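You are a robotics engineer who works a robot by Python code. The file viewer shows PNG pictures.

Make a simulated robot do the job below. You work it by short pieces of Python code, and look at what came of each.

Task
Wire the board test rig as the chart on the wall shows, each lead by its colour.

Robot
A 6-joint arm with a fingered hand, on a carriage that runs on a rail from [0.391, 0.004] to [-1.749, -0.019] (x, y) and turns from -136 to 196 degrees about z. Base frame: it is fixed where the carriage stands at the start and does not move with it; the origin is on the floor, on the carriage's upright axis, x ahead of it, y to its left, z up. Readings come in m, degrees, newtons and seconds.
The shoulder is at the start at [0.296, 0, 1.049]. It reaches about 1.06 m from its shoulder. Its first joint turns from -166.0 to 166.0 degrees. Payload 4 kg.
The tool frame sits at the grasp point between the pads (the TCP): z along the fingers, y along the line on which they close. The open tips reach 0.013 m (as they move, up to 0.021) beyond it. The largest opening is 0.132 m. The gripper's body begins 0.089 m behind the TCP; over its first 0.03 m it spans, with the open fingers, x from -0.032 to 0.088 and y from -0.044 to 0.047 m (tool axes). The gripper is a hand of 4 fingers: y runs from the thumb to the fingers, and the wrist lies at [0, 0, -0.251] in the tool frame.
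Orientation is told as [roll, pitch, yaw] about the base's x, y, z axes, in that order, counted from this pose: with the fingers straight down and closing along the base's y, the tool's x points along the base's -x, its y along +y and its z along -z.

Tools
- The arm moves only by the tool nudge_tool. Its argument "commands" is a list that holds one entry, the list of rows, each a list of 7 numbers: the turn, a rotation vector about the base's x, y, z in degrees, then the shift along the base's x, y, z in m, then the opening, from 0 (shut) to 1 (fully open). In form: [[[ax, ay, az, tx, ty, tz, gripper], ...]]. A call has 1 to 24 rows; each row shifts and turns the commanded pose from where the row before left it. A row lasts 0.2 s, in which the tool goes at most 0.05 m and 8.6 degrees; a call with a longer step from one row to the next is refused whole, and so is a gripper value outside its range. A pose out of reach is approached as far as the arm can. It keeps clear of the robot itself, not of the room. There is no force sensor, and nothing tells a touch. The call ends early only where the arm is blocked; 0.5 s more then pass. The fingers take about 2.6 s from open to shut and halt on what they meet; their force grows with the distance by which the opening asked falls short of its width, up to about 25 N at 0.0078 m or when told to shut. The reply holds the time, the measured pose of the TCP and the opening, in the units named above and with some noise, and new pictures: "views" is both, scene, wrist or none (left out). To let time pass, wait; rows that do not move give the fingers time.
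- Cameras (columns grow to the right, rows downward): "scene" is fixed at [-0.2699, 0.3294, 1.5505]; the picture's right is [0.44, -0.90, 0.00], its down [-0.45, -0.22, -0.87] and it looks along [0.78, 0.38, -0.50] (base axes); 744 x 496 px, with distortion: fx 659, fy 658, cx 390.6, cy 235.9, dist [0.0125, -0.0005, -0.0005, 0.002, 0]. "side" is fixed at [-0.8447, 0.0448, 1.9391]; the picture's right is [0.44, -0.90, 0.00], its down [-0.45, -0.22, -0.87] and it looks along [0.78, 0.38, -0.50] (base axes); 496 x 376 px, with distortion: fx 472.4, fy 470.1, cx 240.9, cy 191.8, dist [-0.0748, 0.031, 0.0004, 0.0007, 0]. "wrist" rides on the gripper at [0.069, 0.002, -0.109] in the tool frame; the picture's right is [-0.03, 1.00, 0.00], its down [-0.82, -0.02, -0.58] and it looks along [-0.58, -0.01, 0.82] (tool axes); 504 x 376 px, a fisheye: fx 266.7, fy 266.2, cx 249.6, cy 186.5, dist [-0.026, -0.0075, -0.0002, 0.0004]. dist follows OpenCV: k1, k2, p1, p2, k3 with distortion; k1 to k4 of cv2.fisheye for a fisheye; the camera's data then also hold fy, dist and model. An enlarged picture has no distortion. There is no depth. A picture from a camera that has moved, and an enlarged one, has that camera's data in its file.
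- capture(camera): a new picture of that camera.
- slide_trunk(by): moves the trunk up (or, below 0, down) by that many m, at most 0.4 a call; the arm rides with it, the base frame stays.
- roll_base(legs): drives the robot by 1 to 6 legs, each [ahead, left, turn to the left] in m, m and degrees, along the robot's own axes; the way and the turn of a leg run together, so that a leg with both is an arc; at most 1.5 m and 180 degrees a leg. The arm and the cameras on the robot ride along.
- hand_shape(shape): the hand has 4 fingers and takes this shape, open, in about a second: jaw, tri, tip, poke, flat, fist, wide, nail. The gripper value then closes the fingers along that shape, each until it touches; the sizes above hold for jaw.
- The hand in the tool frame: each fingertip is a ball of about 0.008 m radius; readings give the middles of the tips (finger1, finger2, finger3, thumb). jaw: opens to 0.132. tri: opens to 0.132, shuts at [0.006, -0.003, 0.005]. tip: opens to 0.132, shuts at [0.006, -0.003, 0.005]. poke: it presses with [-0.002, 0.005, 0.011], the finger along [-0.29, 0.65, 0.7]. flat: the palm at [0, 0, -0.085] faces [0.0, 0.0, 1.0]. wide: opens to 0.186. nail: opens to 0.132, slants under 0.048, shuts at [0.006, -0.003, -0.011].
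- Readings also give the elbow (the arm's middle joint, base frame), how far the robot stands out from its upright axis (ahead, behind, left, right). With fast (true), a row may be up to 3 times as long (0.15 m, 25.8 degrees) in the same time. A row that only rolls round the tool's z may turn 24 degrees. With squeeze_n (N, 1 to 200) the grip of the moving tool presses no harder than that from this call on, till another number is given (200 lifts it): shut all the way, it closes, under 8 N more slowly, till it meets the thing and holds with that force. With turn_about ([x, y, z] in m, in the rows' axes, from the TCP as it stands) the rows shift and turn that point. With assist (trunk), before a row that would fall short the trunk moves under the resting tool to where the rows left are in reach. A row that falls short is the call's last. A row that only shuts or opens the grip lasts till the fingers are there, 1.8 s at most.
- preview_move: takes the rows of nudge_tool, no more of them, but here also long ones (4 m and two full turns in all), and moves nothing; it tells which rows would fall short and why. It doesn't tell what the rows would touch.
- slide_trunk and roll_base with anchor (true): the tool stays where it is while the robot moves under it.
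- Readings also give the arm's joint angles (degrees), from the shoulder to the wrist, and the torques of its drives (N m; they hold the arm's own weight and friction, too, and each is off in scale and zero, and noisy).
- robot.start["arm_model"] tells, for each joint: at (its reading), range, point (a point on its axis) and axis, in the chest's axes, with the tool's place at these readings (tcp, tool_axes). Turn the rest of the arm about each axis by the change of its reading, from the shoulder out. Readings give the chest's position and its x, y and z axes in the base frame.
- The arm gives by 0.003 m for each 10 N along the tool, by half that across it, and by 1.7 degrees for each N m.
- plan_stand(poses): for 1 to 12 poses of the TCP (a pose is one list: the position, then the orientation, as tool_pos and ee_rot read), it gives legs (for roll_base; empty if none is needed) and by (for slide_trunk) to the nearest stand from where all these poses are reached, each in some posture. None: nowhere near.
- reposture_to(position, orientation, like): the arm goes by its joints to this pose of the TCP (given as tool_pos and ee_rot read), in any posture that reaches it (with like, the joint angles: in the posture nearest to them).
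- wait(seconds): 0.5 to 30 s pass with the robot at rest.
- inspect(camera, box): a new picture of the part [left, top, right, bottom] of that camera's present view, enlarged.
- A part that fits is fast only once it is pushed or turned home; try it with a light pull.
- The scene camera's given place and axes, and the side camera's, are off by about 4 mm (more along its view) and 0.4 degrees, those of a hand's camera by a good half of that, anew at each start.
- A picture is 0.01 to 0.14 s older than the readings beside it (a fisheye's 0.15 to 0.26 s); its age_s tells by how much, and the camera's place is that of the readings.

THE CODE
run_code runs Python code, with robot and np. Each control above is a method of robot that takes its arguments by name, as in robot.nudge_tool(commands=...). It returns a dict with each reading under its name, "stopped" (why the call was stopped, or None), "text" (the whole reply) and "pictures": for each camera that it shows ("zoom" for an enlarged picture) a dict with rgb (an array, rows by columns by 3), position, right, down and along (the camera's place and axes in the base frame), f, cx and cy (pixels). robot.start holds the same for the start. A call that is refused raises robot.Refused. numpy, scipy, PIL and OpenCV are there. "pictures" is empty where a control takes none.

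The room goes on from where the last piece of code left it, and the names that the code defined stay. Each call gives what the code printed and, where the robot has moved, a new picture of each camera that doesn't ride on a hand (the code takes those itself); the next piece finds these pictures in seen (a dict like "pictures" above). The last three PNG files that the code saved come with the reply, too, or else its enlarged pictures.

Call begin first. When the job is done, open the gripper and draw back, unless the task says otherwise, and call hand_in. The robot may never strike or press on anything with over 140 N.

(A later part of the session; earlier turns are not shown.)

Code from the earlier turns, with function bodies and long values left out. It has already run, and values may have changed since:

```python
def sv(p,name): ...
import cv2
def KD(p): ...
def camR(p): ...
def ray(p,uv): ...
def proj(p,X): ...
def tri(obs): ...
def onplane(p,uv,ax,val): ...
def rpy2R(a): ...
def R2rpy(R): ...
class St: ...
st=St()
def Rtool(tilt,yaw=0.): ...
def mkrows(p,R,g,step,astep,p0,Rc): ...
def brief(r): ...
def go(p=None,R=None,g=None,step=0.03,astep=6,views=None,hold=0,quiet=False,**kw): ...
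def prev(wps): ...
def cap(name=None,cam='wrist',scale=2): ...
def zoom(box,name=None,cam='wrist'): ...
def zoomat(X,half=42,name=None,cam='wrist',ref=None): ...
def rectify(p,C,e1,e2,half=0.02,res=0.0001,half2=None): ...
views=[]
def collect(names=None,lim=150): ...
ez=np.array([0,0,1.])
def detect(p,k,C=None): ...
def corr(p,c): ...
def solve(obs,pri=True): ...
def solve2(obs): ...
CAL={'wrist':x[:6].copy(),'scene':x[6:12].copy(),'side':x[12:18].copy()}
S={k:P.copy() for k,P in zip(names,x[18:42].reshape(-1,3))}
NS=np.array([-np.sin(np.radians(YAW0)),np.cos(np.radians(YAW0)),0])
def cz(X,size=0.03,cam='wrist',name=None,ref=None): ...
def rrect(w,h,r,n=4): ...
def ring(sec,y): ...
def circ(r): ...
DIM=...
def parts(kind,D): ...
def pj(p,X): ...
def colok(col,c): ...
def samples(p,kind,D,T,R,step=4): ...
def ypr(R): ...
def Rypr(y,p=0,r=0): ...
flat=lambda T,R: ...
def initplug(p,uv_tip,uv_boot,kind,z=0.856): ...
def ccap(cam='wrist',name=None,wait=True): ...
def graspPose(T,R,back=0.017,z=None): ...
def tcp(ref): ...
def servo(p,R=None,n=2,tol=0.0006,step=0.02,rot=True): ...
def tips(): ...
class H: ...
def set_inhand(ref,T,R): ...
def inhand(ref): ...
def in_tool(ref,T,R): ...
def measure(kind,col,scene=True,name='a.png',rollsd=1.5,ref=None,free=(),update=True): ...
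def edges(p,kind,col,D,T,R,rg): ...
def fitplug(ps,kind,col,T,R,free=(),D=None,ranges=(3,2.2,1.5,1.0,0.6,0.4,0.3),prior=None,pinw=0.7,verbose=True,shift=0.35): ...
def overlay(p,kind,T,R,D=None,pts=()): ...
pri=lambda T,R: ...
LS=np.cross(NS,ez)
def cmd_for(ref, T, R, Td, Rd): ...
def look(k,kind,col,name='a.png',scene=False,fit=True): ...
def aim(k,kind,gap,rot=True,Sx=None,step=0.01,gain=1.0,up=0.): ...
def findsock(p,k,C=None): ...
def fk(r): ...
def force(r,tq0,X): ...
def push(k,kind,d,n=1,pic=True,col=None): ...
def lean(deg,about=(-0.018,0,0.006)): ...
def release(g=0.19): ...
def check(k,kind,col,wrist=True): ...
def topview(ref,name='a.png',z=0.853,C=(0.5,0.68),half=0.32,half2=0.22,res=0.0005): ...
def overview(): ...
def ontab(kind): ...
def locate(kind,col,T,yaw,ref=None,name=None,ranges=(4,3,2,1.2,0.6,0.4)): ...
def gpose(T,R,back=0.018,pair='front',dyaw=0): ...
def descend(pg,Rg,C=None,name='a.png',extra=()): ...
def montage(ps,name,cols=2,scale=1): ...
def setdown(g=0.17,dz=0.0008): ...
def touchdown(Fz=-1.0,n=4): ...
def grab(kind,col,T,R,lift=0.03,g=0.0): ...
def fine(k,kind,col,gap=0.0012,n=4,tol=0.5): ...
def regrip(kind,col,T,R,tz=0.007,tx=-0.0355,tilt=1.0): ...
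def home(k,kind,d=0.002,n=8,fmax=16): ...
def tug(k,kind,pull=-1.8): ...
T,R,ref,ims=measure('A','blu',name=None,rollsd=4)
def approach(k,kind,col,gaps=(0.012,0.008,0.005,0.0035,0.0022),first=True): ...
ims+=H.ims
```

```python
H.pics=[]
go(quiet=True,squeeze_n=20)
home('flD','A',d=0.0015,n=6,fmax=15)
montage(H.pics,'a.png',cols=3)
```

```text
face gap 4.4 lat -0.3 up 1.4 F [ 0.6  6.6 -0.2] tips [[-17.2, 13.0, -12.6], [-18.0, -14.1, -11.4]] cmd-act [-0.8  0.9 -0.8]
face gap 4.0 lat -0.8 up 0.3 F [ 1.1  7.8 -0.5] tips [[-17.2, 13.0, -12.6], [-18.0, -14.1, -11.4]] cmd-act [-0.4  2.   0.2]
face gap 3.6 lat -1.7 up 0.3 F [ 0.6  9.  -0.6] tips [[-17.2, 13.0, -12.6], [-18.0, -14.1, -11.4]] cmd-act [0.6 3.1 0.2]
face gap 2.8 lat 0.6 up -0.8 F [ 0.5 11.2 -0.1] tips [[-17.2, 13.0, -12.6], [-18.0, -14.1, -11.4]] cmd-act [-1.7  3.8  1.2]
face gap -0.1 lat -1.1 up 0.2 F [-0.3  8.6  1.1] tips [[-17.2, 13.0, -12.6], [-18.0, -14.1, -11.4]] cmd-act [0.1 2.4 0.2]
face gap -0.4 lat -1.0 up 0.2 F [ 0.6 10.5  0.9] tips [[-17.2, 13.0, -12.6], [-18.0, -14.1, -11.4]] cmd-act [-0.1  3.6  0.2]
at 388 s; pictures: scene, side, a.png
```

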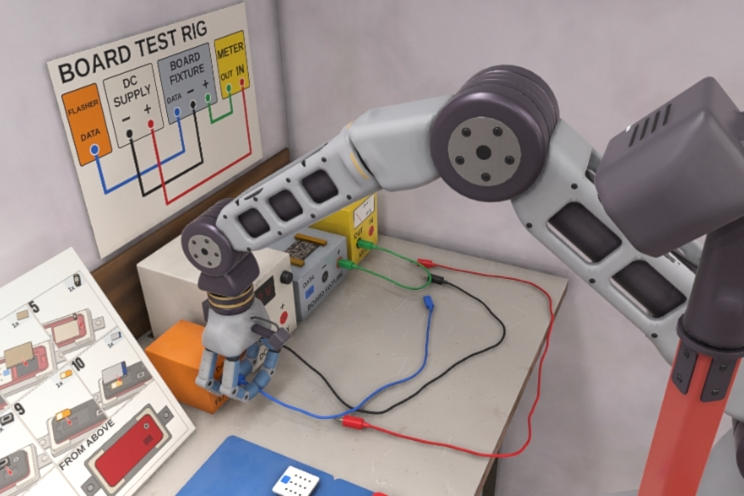

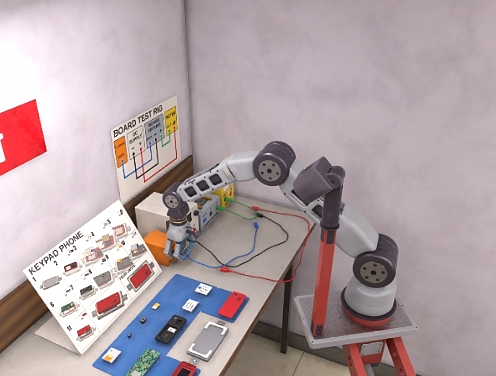

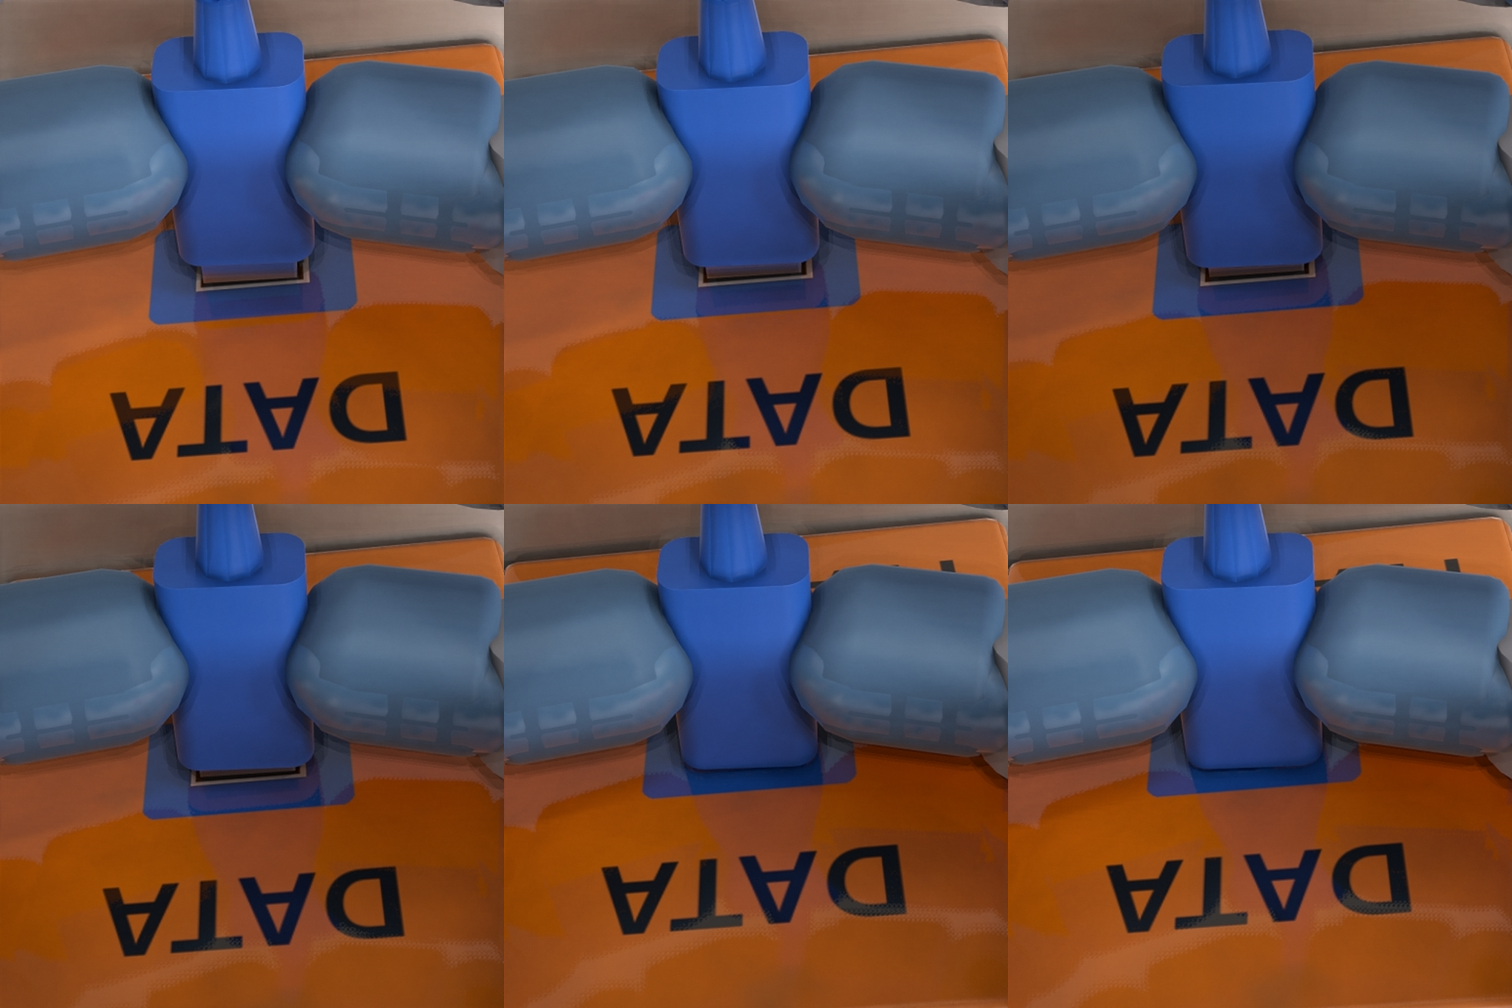

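```python
H.pics=[]
home('flD','A',d=0.001,n=3,fmax=14)
H.pics=H.pics[-1:]
tug('flD','A')
H.pics.append(release(g=0.22))
go([0.35,0.74,1.02],Rtool(0),quiet=True)
ref=overview()
ps=check('flD','A','blu',wrist=False)
montage(H.pics+ps,'b.png')
```

```text
face gap -0.6 lat -0.9 up 0.2 F [-0.1 13.2  0.5] tips [[-17.2, 13.0, -12.6], [-18.0, -14.1, -11.4]] cmd-act [-0.2  4.4  0.1]
face gap -1.4 lat -0.2 up -0.6 F [ 1.4 14.8  0.5] tips [[-17.2, 13.0, -12.6], [-18.0, -14.1, -11.4]] cmd-act [-1.   4.6  0.9]
face gap -0.6 lat -2.0 up -0.1 F [-0.2  7.6 -0.6] tips [[-17.2, 13.0, -12.6], [-18.0, -14.1, -11.4]] cmd-act [0.8 2.4 0.5]
face gap -0.4 lat -2.0 up 0.3 F [-0.8  3.  -0. ] tips [[-17.2, 13.3, -11.9], [-18.0, -14.1, -11.4]] cmd-act [0.8 1.1 0.2]
face gap -0.4 lat -1.7 up 0.3 F [1.4 1.9 0.1] tips [[-17.2, 13.3, -11.9], [-18.0, -14.1, -11.4]] cmd-act [0.6 0.4 0.2]
face gap -0.3 lat -1.8 up 0.4 F [0.6 0.4 0.3] tips [[-17.2, 13.3, -11.9], [-18.0, -14.1, -11.4]] cmd-act [ 0.6 -0.2  0.2]
face gap -0.6 lat -0.3 up 1.6 F [ 1.  -2.3  1.4] tips [[-17.2, 13.3, -11.9], [-18.0, -14.1, -11.4]] cmd-act [-0.8 -1.2 -1.2]
face gap -0.7 lat -0.5 up 1.4 F [-0.7  2.9  0.1] tips [[-17.2, 13.3, -11.9], [-18.0, -14.1, -11.4]] cmd-act [-0.6  0.7 -1. ]
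open [[18.1, 23.7, -11.2], [-18.1, 22.7, -11.0], [-18.7, -23.4, -10.7], [18.8, -23.2, -9.8]] 0.0297
T [0.2708 0.8678 0.8938] ypr [-0.86  0.07  1.44] n [138] mad 0.014 shift [] {}
flD face gap -0.11 lat 0.01 up 0.07
at 404 s; pictures: scene, side, a.png, b.png
```

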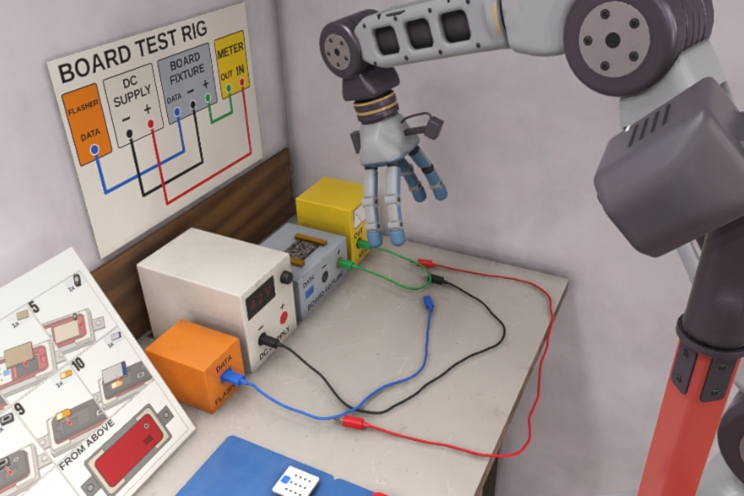

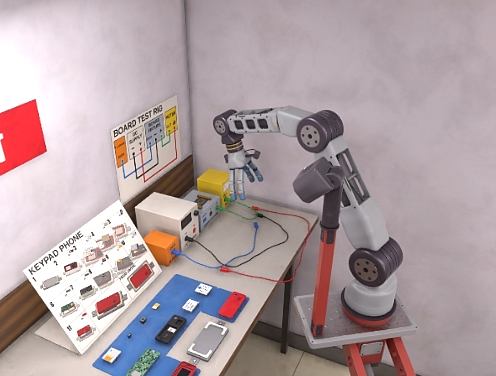

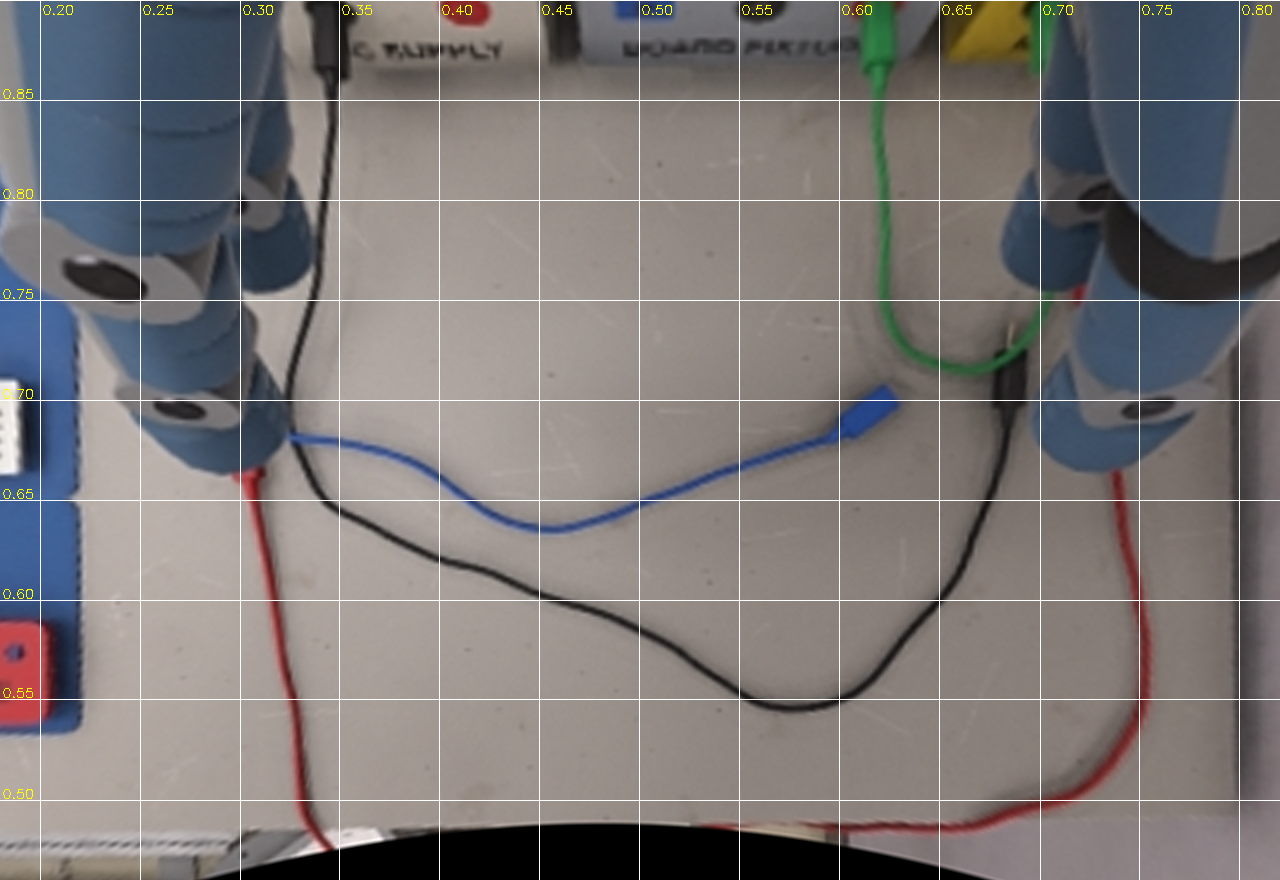

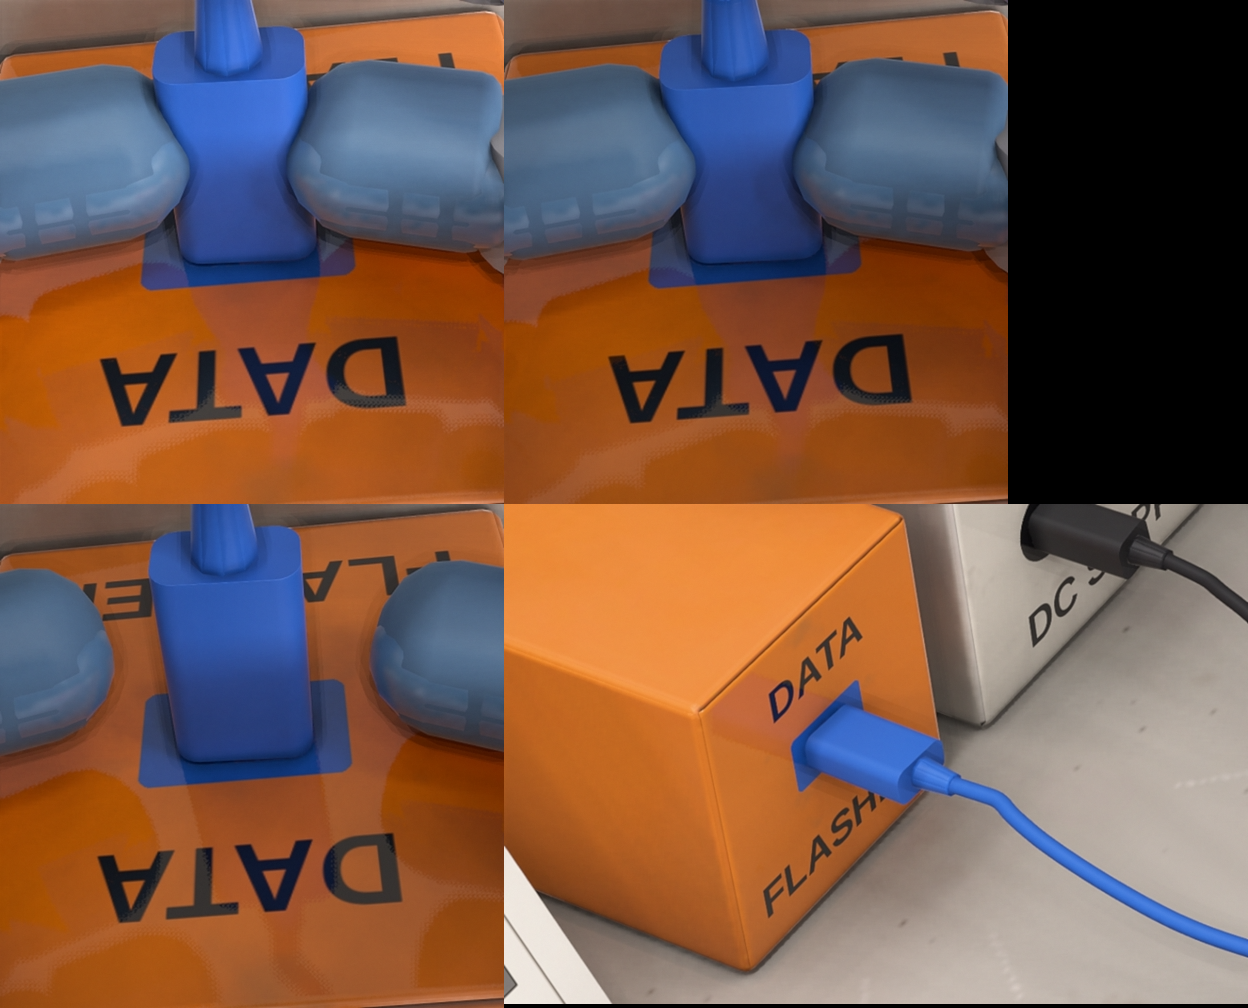

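```python
go([0.59,0.675,0.99],Rtool(0,-30),g=0.21,quiet=True); go([0.592,0.68,0.915],Rtool(0,-55),hold=2)
Tc,Rc_=locate('C','blu',(0.6255,0.7025),-57)
ZN=0.8466
def nail_descend(T,R,back,kind,col):
    pg,Rg=gpose(T,R,back); pg[2]=ZN
    servo(pg+[0,0,0.025],Rg,n=1); T,R=locate(kind,col,T,ypr(R)[0],ranges=(2,1.2,0.6,0.4))
    ref=ccap(); q,Rq=tcp(ref); pg,Rg=gpose(T,R,back); pg[2]=ZN
    go(st.p+pg+[0,0,0.004]-q,Rg@Rq.T@st.R,step=0.006,quiet=True); ref=ccap(); q,Rq=tcp(ref)
    T,R=locate(kind,col,T,ypr(R)[0],ref=ref,ranges=(2,1.2,0.6,0.4)); tt,a=in_tool(ref,T,R); print('in tool',tt,a)
    H.tqd=np.array(st.last['joint torques'])
    go(st.p+st.R@np.array([tt[0]+18+back*1000,tt[1]+1.2,0])/1000*[1,1,0]+[0,0,-0.002],quiet=True)
    ref=touchdown(Fz=-1.5,n=10)
    T,R=locate(kind,col,T,ypr(R)[0],ref=ref,ranges=(2,1.2,0.6,0.4)); print('in tool',*in_tool(ref,T,R))
    z=cz(T-0.02*R[:,1],0.05,ref=ref); s=cz(T-0.02*R[:,1],0.035,'scene'); montage([z,s,H.loc],'a.png')
    return T,R
Tc,Rc_=nail_descend(Tc,Rc_,0.0185,'C','blu')
```

```text
t 407.1 pos [0.5914, 0.6834, 0.9154] err [-0.6  3.4  0.4] rot [0.0, 0.0, 35.1] w 0.0267 tq [0.68, -22.41, -0.83, -8.21, 0.05, -0.15, -0.17] 
T [0.6237 0.7026 0.854 ] ypr [-54.37  -0.     0.  ] n [224] mad 0.029 shift [] {}
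tcp [0.5934 0.6838 0.872 ] err mm [-0.1  1.8  0.4] rpy [-0.1   0.05 35.65] tq [0.84, -23.03, -0.64, -8.04, 0.03, -0.09, -0.13]
T [0.6232 0.7015 0.854 ] ypr [-54.4   -0.01   0.  ] n [213] mad 0.057 shift [] {}
T [0.6242 0.7023 0.854 ] ypr [-54.31  -0.01  -0.  ] n [197] mad 0.043 shift [] {}
in tool [-38.72   0.66  -4.06] [-0.03  0.03  0.13]
 z 0.8469 [ 0.3 -0.1 -1.7]
T [0.6232 0.7019 0.854 ] ypr [-54.45  -0.01   0.  ] n [203] mad 0.079 shift [] {}
in tool [-34.3   -2.09  -7.04] [-0.11 -0.13  0.08]
at 414 s; pictures: scene, side, a.png
```

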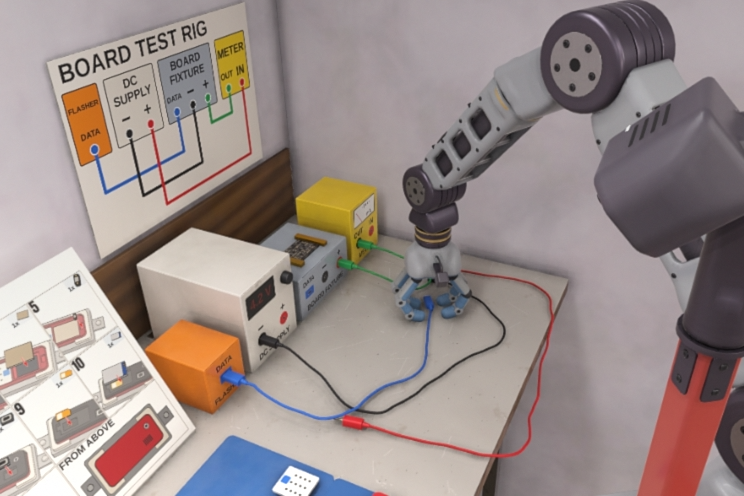

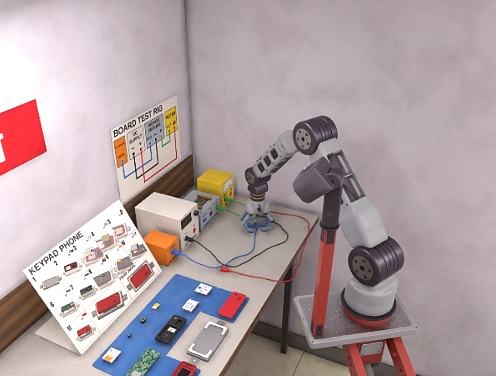

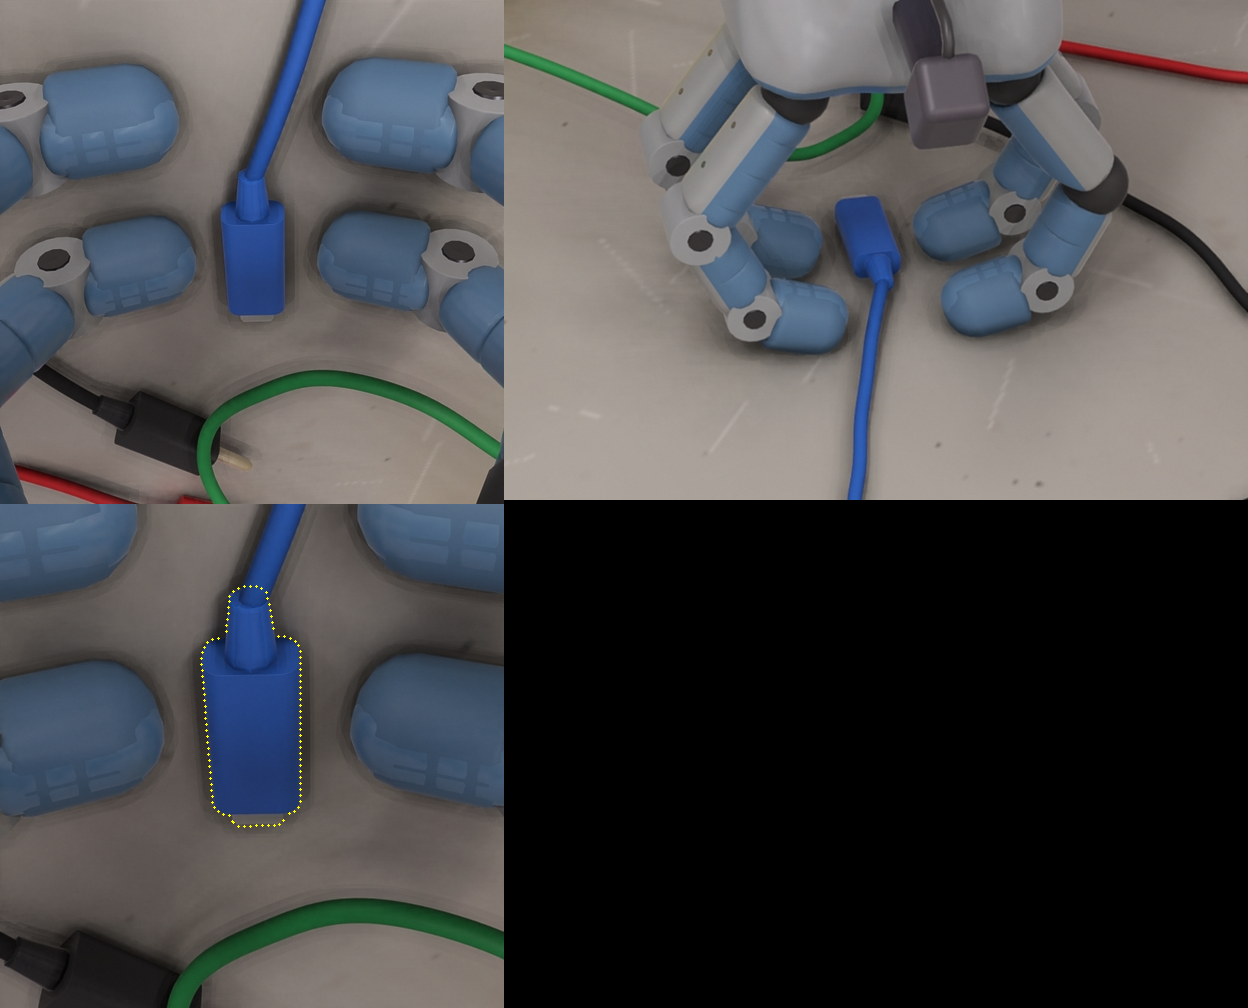

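```python
go(st.p+[0,0,0.0012],quiet=True,squeeze_n=8)
go(st.p+st.R@np.array([0.0018,-0.0006,0]),quiet=True)
touchdown(Fz=-1.5,n=5)
ref=ccap(); Tc,Rc_=locate('C','blu',Tc,ypr(Rc_)[0],ref=ref,ranges=(2,1.2,0.6,0.4)); print(in_tool(ref,Tc,Rc_))
T,R=grab('C','blu',Tc,Rc_,lift=0.016)
```

```text
z 0.8475 [-0.1  0.1 -0.3]
 z 0.8472 [ 0.  -0.6 -2. ]
T [0.6239 0.7014 0.854 ] ypr [-54.36  -0.01   0.  ] n [199] mad 0.058 shift [] {}
(array([-37.24,  -1.48,  -6.75]), array([-0.06, -0.13,  0.07]))
closed [[18.3, 6.4, -11.3], [-18.4, 11.8, -12.5], [-17.8, -13.3, -12.2], [18.6, -9.0, -10.2]]
T [0.6238 0.7021 0.869 ] ypr [-50.9   -1.08   0.26] n [133] mad 0.046 shift [] {}
in tool [-37.56  -0.83  -5.76] [ 3.33 -1.07  0.39] tips [[18.3, 6.4, -11.3], [-18.4, 11.8, -12.5], [-17.7, -13.0, -10.5], [18.6, -9.0, -10.2]]
at 422 s; pictures: scene, side, a.png
```

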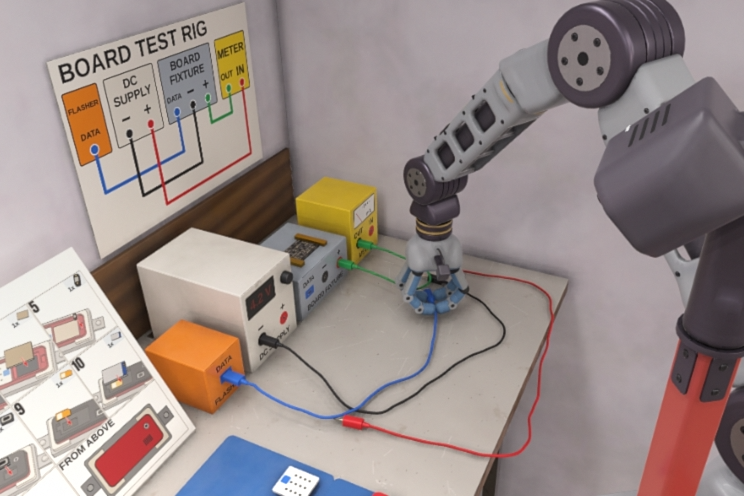

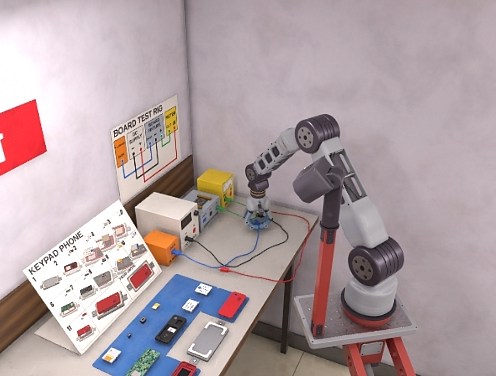

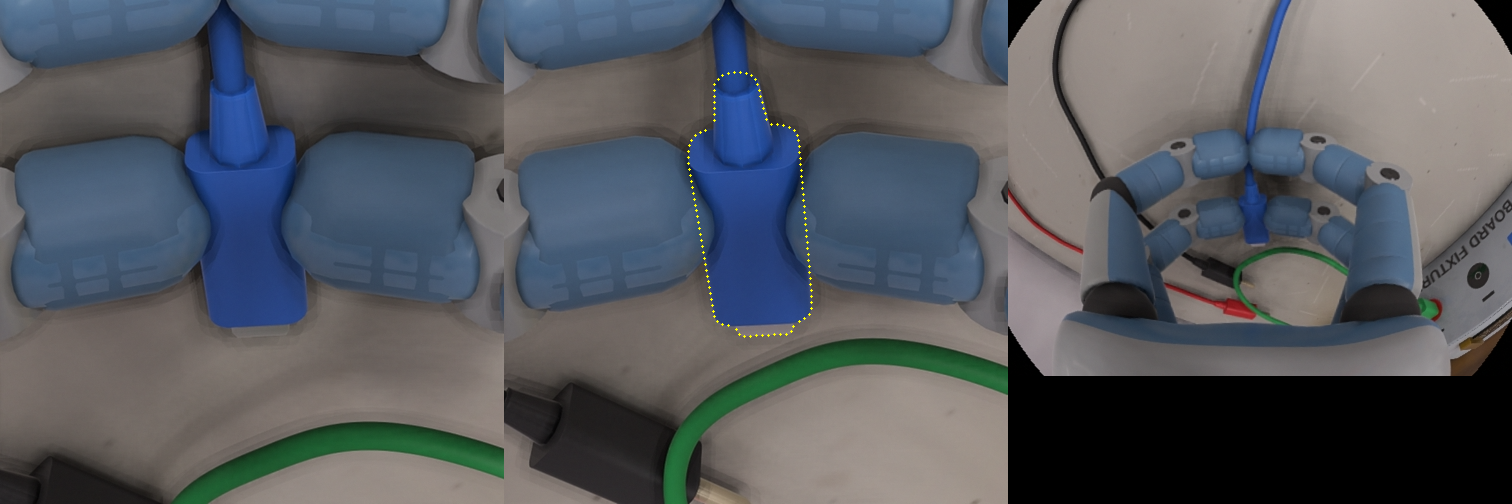

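```python
go(st.p+[0,0,0.027],step=0.008,quiet=True)
go([0.53,0.71,0.89],Rtool(0,-20),step=0.01,astep=4,quiet=True)
go([0.505,0.765,0.89],Rtool(0,25),step=0.01,astep=4)
T,R,ref,ims=measure('C','blu',name=None,rollsd=3,free=('pl',)); 
z=cz(T,0.012,ref=ref); montage(ims+[z,ref],'a.png')
```

```text
t 428.0 pos [0.5036, 0.7675, 0.8906] err [-1.4  2.5  0.6] rot [0.0, -0.3, 115.0] w 0.0034 tq [0.63, -24.36, -0.68, -8.76, 0.0, -0.13, -0.1] 
T [0.4894 0.801  0.8968] ypr [27.44 -0.88 -0.28] n [128, 86] mad 0.051 shift [[0.05, -0.58, -0.37]] {'pl': 6.29}
in tool [-37.95  -1.07  -5.21] [ 2.54 -1.02 -0.14] tips [[18.4, 5.5, -11.0], [-18.0, 12.3, -11.3], [-17.7, -13.0, -10.5], [18.6, -9.0, -10.2]]
at 429 s; pictures: scene, side, a.png
```

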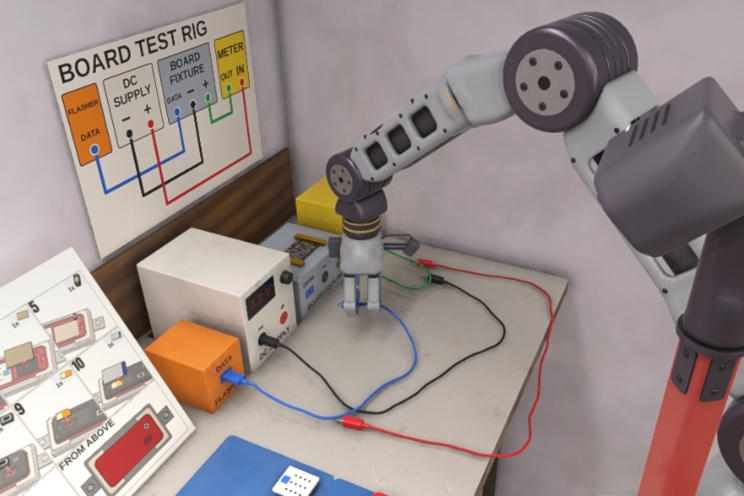

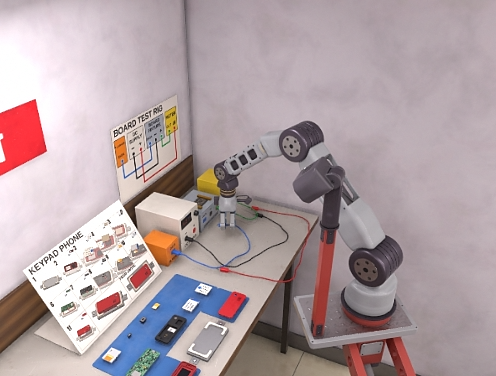

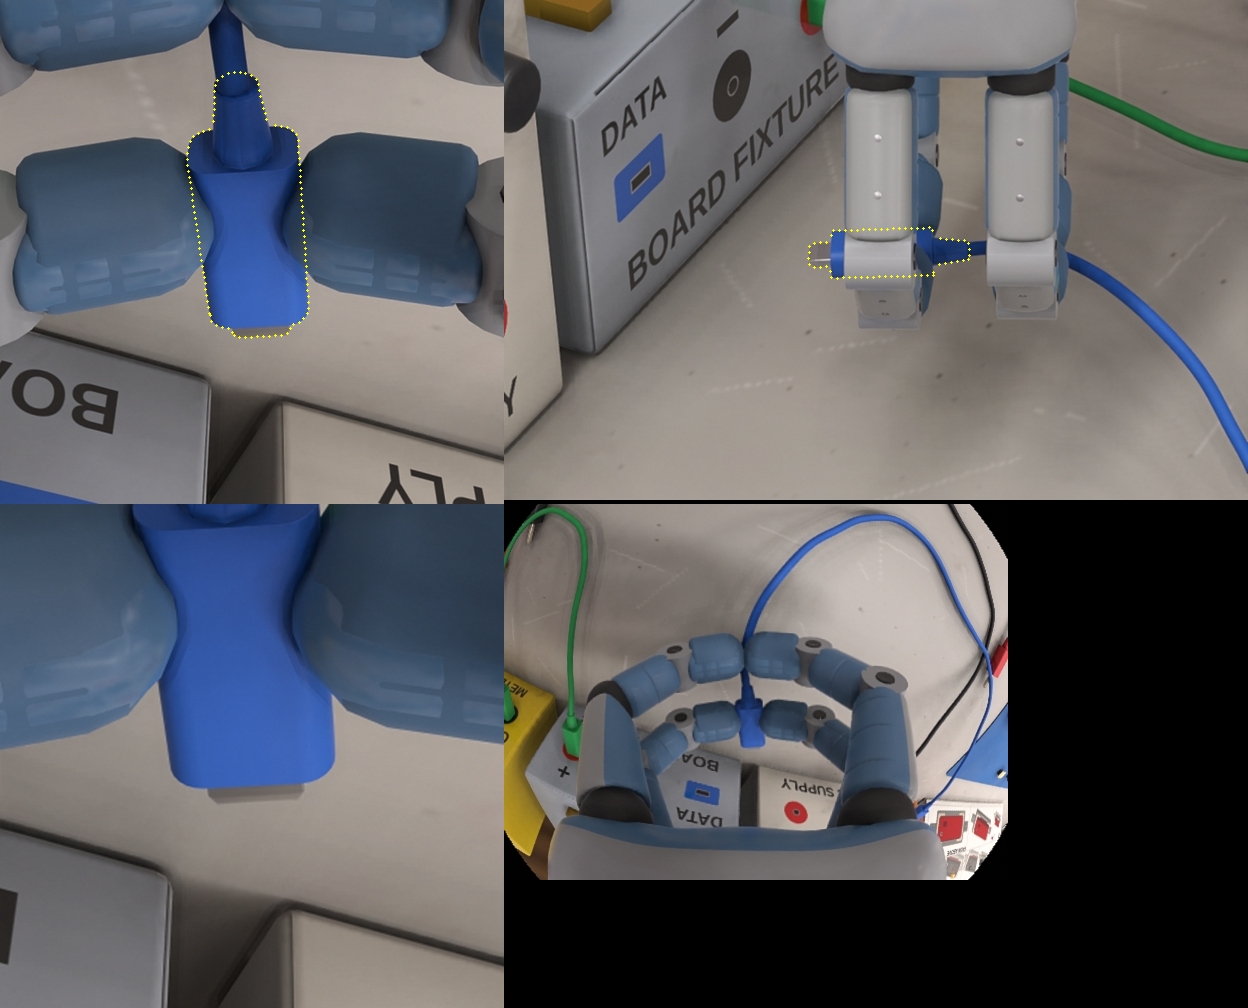

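```python
DIM['C']['pl']=6.3
def findrect(p,k):
    # centre from the four sides of the blue field; sides found separately
    C=S[k]; im,X=rectify(p,C,LS,-ez,half=0.02,res=0.0001); f=cv2.GaussianBlur(im.astype(np.float32),(0,0),1.2); n=im.shape[0]; c0=(n-1)/2
    ch=(f[...,2]-f[...,0])/(f.sum(2)+1)
    def edge(prof,lo,hi,sg):
        g=np.gradient(prof)*sg; j=lo+g[lo:hi].argmax(); w=np.clip(g[j-5:j+6]-0.4*g[j],0,None); return j-5+(w@np.arange(11))/w.sum()
    cx=cy=c0
    for it in range(2):
        px=np.median(ch[int(cy-55):int(cy+10)],0); l=edge(px,int(cx-128-35),int(cx-128+30),1); r_=edge(px,int(cx+128-30),int(cx+128+35),-1); cx=(l+r_)/2
        py=np.median(np.c_[ch[:,int(cx-118):int(cx-95)],ch[:,int(cx+95):int(cx+118)]],1); t=edge(py,int(cy-80-35),int(cy-80+30),1); cy=t+80
    return C+((cx-c0)*LS-(cy-c0)*ez)*0.0001,round((r_-l)/10,2),0.0
_fs=findsock
def findsock(p,k,C=None): return findrect(p,k) if k.endswith('D') else _fs(p,k,C)
for i in (0,1,2,5):
    p=corr(views[i]['z']['fixD'],CAL['wrist']); a=findrect(p,'fixD'); uv,_=detect(p,'fixD'); print(i,(a[0]-S['fixD'])*1000,a[1],(onplane(p,uv,1,S['fixD'][1])-S['fixD'])*1000)
def approach(k,kind,col,gaps=(0.012,0.009,0.006,0.004,0.003,0.0022),first=True,fit=True):
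    if first:
        aim(k,kind,0.024,Sx=S[k]); look(k,kind,col,name=None)
        aim(k,kind,0.015); look(k,kind,col,name=None,fit=fit)
    H.offs=[H.e/1000-st.p]; ims=[]
    for g in gaps:
        w=np.array([0.8**i for i in range(len(H.offs))][::-1]); off=(np.array(H.offs)*w[:,None]).sum(0)/w.sum()
        go(-g*NS-off,step=0.004,quiet=True); look(k,kind,col,name=None,fit=fit); H.offs.append(H.e/1000-st.p); ims+=H.ims
    w=np.array([0.8**i for i in range(len(H.offs))][::-1]); off=(np.array(H.offs)*w[:,None]).sum(0)/w.sum()
    H.est=(st.p+off)*1000; print('filtered lat,ax,up',round(H.est@LS,2),round(H.est@NS,2),round(H.est[2],2))
    montage([ims[-3][150:400,130:380],ims[-1][150:400,130:380]],'a.png',scale=3)
H.ref=ref; H.T,H.Rw=T,R
approach('fixD','C','blu',fit=False)
```

```text
0 [-0.0725 -0.0009  0.7498] 25.97 [-0.0421  0.      0.7742]
1 [0.2823 0.0034 0.2021] 25.98 [0.2113 0.     0.209 ]
2 [-0.4868 -0.0058 -0.0847] 26.12 [-0.5053  0.     -0.1453]
5 [ 0.638   0.0076 -0.1983] 26.01 [ 0.5757  0.     -0.2291]
tip-socket lat -0.05 ax -24.14 up -0.48 | ypr [-0.1008  0.22    0.07  ] | sock [0.72 0.01 0.2 ] 26.06 0.0 | tool [-37.99  -1.04  -5.26] [ 2.53 -0.93 -0.18] | tq [0.73, -26.43, -0.72, -9.26, 0.02, -0.2, -0.17]
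tip-socket lat 0.37 ax -13.19 up -2.63 | ypr [-0.1208 -0.2    -0.24  ] | sock [0.51 0.01 0.54] 25.92 0.0 | tool [-37.99  -1.04  -5.26] [ 2.53 -0.93 -0.18] | tq [0.87, -27.0, -0.69, -9.14, 0.04, -0.24, -0.13]
tip-socket lat -0.13 ax -12.68 up 1.60 | ypr [-0.1208 -0.31   -0.14  ] | sock [ 0.55  0.01 -0.52] 25.98 0.0 | tool [-37.99  -1.04  -5.26] [ 2.53 -0.93 -0.18] | tq [0.82, -26.39, -0.64, -9.39, 0.03, -0.23, -0.12]
tip-socket lat 0.06 ax -10.00 up 0.30 | ypr [-0.0808 -0.15   -0.11  ] | sock [0.34 0.   0.39] 26.04 0.0 | tool [-37.99  -1.04  -5.26] [ 2.53 -0.93 -0.18] | tq [0.84, -27.1, -0.8, -9.29, 0.02, -0.21, -0.15]
tip-socket lat -0.50 ax -5.44 up 0.72 | ypr [-0.0008 -0.3    -0.03  ] | sock [0.35 0.   0.36] 25.92 0.0 | tool [-37.99  -1.04  -5.26] [ 2.53 -0.93 -0.18] | tq [0.9, -27.17, -0.64, -9.42, 0.02, -0.22, -0.13]
tip-socket lat 0.25 ax -4.64 up 0.47 | ypr [-0.0408 -0.18   -0.1   ] | sock [ 0.63  0.01 -0.43] 26.07 0.0 | tool [-37.99  -1.04  -5.26] [ 2.53 -0.93 -0.18] | tq [0.84, -27.11, -0.78, -9.4, 0.01, -0.2, -0.12]
tip-socket lat 0.73 ax -2.61 up -0.73 | ypr [-0.0008 -0.16   -0.15  ] | sock [0.17 0.   0.31] 25.71 0.0 | tool [-37.99  -1.04  -5.26] [ 2.53 -0.93 -0.18] | tq [0.84, -26.96, -0.77, -9.5, 0.02, -0.2, -0.12]
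tip-socket lat 0.70 ax -2.22 up -0.15 | ypr [-0.0408 -0.16   -0.09  ] | sock [0.49 0.01 1.32] 25.85 0.0 | tool [-37.99  -1.04  -5.26] [ 2.53 -0.93 -0.18] | tq [0.9, -27.1, -0.67, -9.26, 0.03, -0.22, -0.14]
filtered lat,ax,up 0.18 -2.2 -0.04
at 438 s; pictures: scene, side, a.png
```

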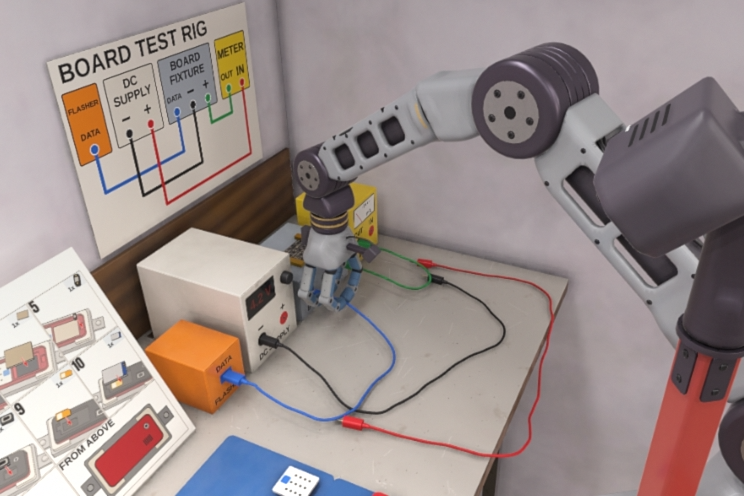

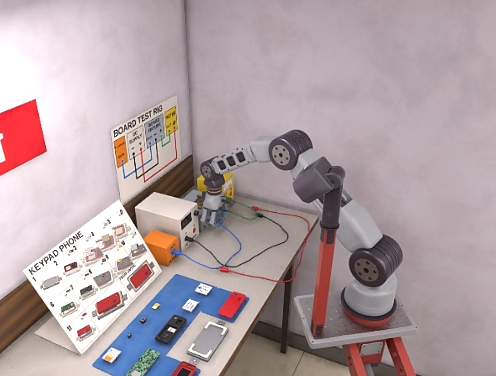

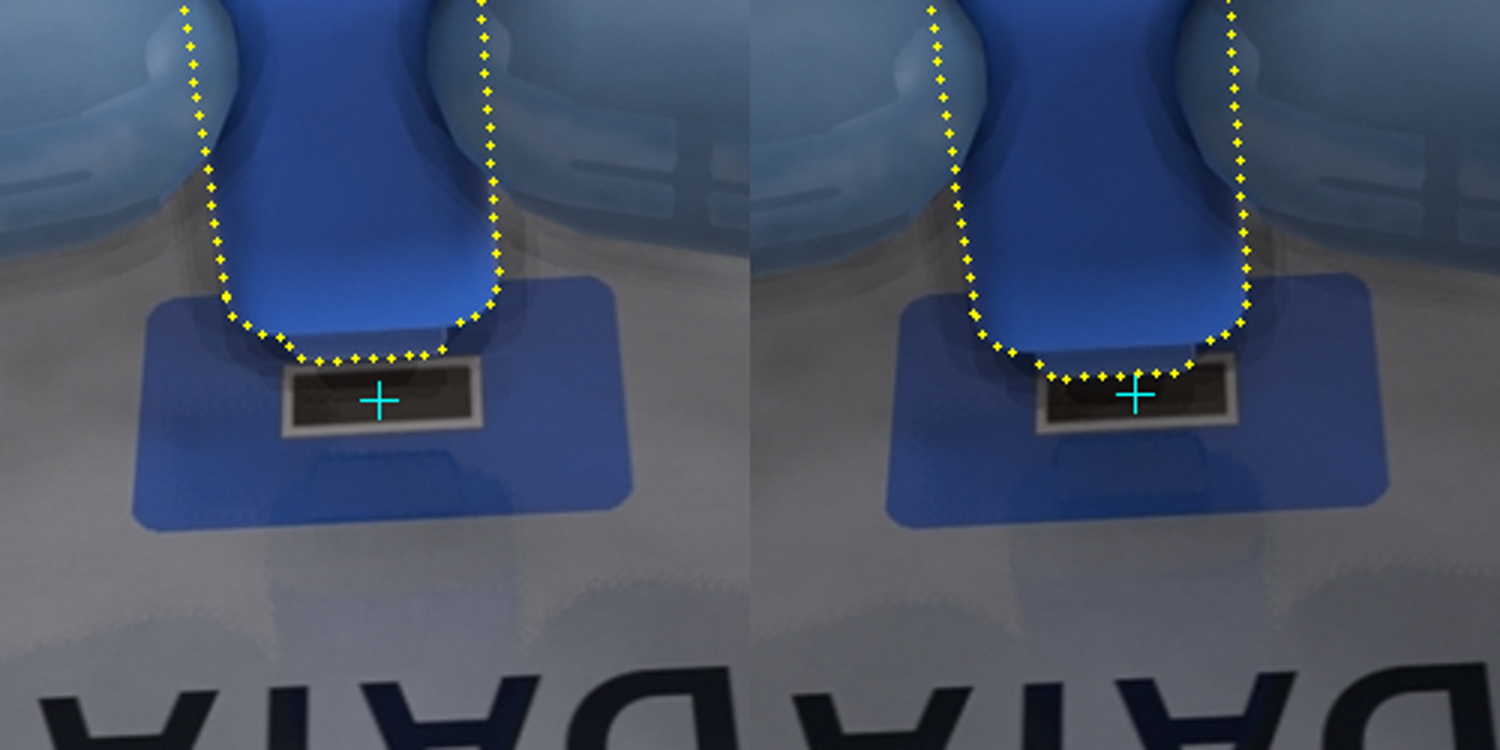

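```python
H.tq0=np.array(st.last['joint torques']); H.pics=[]; H.fmax=5
go(st.p+[-0.0007,0,0.0001],quiet=True,squeeze_n=14)
F=push('fixD','C',0.0013,n=5)
montage(H.pics,'a.png',cols=3)
```

```text
face gap 9.2 lat -0.9 up 1.7 F [-0.1 -0.5 -0.1] tips [[-18.0, 11.2, -11.3], [-17.7, -13.0, -10.5]] cmd-act [ 0.4 -0.1 -1.1]
face gap 6.5 lat -0.8 up 1.3 F [-0.1 -0.4  0.1] tips [[-18.0, 11.2, -11.3], [-17.7, -13.0, -10.5]] cmd-act [ 0.4 -1.5 -0.8]
face gap 6.1 lat -1.0 up 1.5 F [-0.4  2.   0.5] tips [[-18.0, 11.2, -11.3], [-17.7, -13.0, -10.5]] cmd-act [ 0.6 -0.6 -1. ]
face gap 5.7 lat -0.6 up 1.3 F [0.  3.8 0.1] tips [[-18.0, 11.2, -11.3], [-18.3, -12.2, -11.7]] cmd-act [ 0.2  0.4 -0.8]
face gap 5.4 lat 0.3 up 0.9 F [0.4 8.7 0.2] tips [[-18.0, 11.2, -11.3], [-18.3, -12.2, -11.7]] cmd-act [-0.8  1.3 -0.4]
force limit
at 444 s; pictures: scene, side, a.png
```

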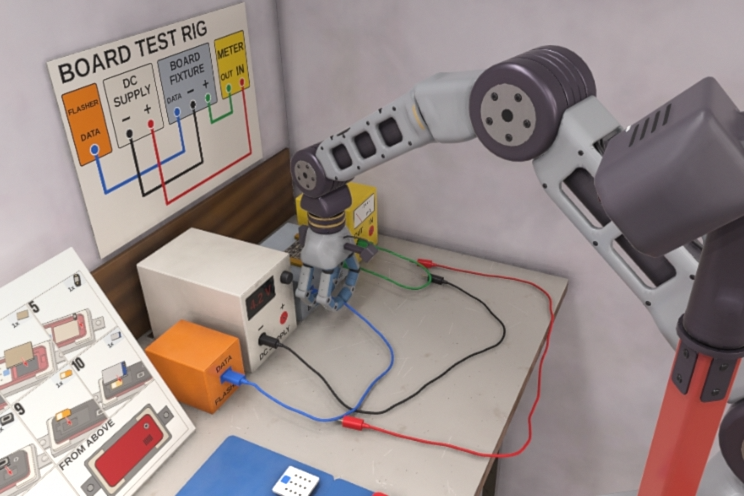

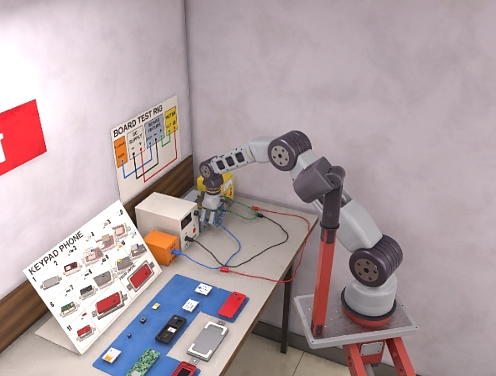

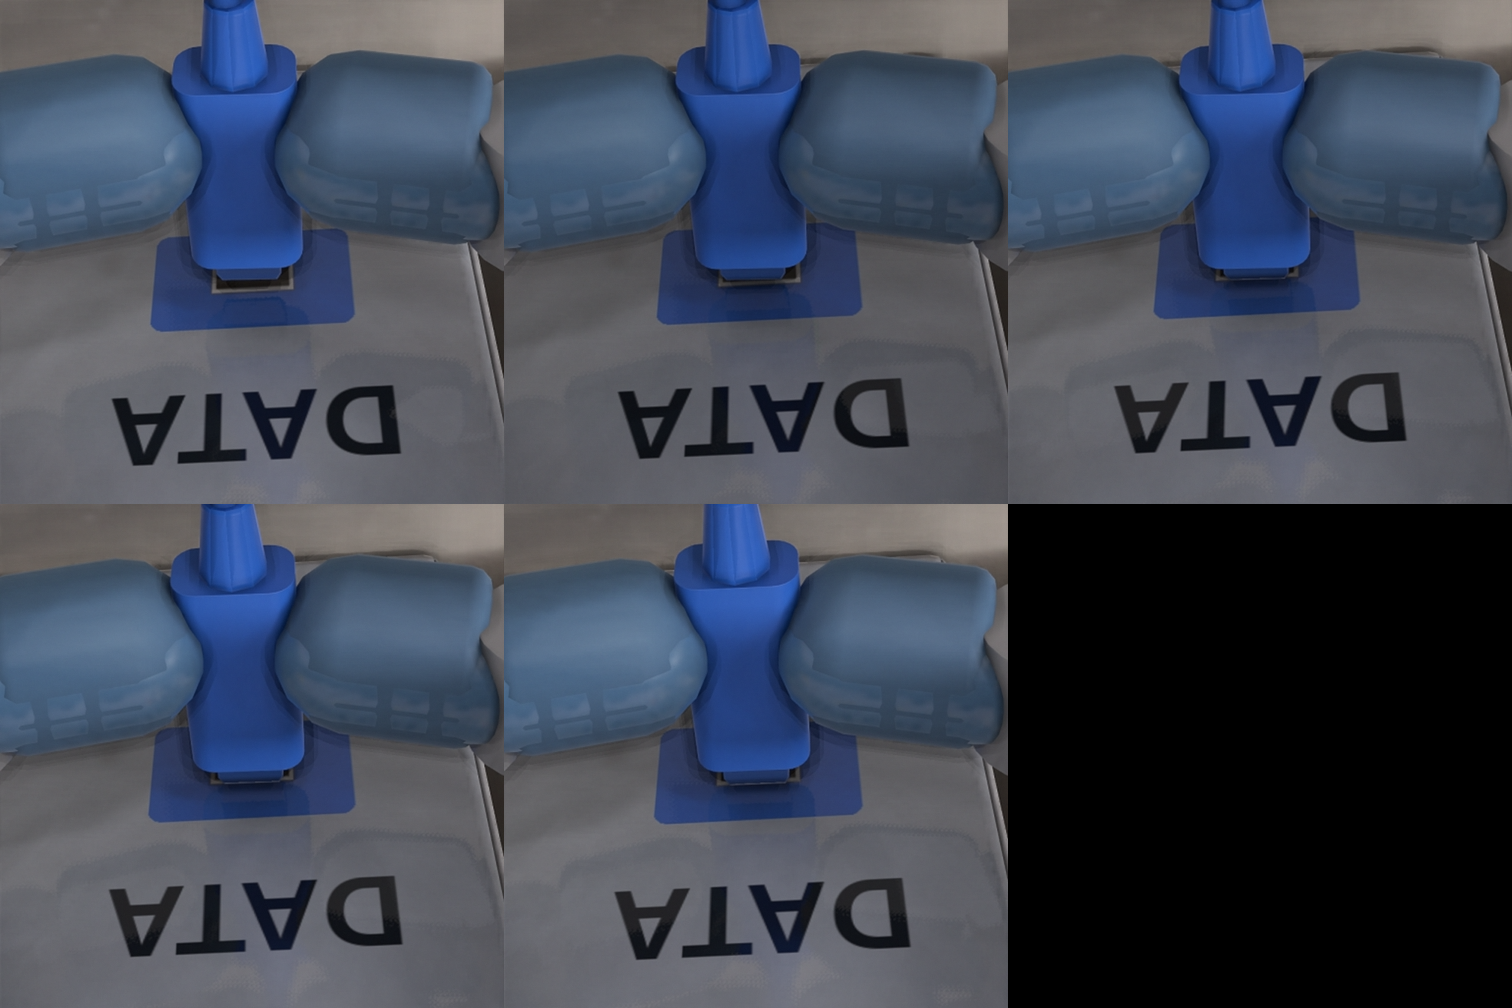

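```python
H.pics=[]
push('fixD','C',-0.0045,n=1)
go(st.p+[0,0,-0.001],quiet=True)
H.fmax=4.5
F=push('fixD','C',0.0012,n=5)
montage([p['rgb'][170:370,130:380] for p in H.pics],'a.png',cols=3,scale=2)
```

```text
face gap 6.8 lat -1.3 up 2.4 F [-0.2 -0.5 -0. ] tips [[-18.0, 11.2, -11.3], [-18.0, -12.0, -11.6]] cmd-act [ 0.9 -1.8 -1.8]
face gap 7.1 lat 0.1 up -0.4 F [ 0.3 -0.2  0.5] tips [[-18.0, 11.2, -11.3], [-18.0, -12.5, -11.7]] cmd-act [-0.5 -0.3 -0. ]
face gap 5.3 lat -1.0 up 0.5 F [-0.9  1.9  0.3] tips [[-18.0, 11.2, -11.3], [-18.0, -12.5, -11.7]] cmd-act [ 0.6 -0.9 -1. ]
face gap 4.4 lat -0.9 up -0.4 F [-0.2  3.9 -0.1] tips [[-18.0, 11.2, -11.3], [-18.0, -12.5, -11.7]] cmd-act [ 0.6 -0.5 -0.1]
face gap 4.2 lat -0.9 up -0.2 F [-0.2  5.2  0.5] tips [[-18.0, 11.2, -11.3], [-18.0, -12.5, -11.7]] cmd-act [ 0.6  0.4 -0.3]
force limit
at 450 s; pictures: scene, side, a.png
```

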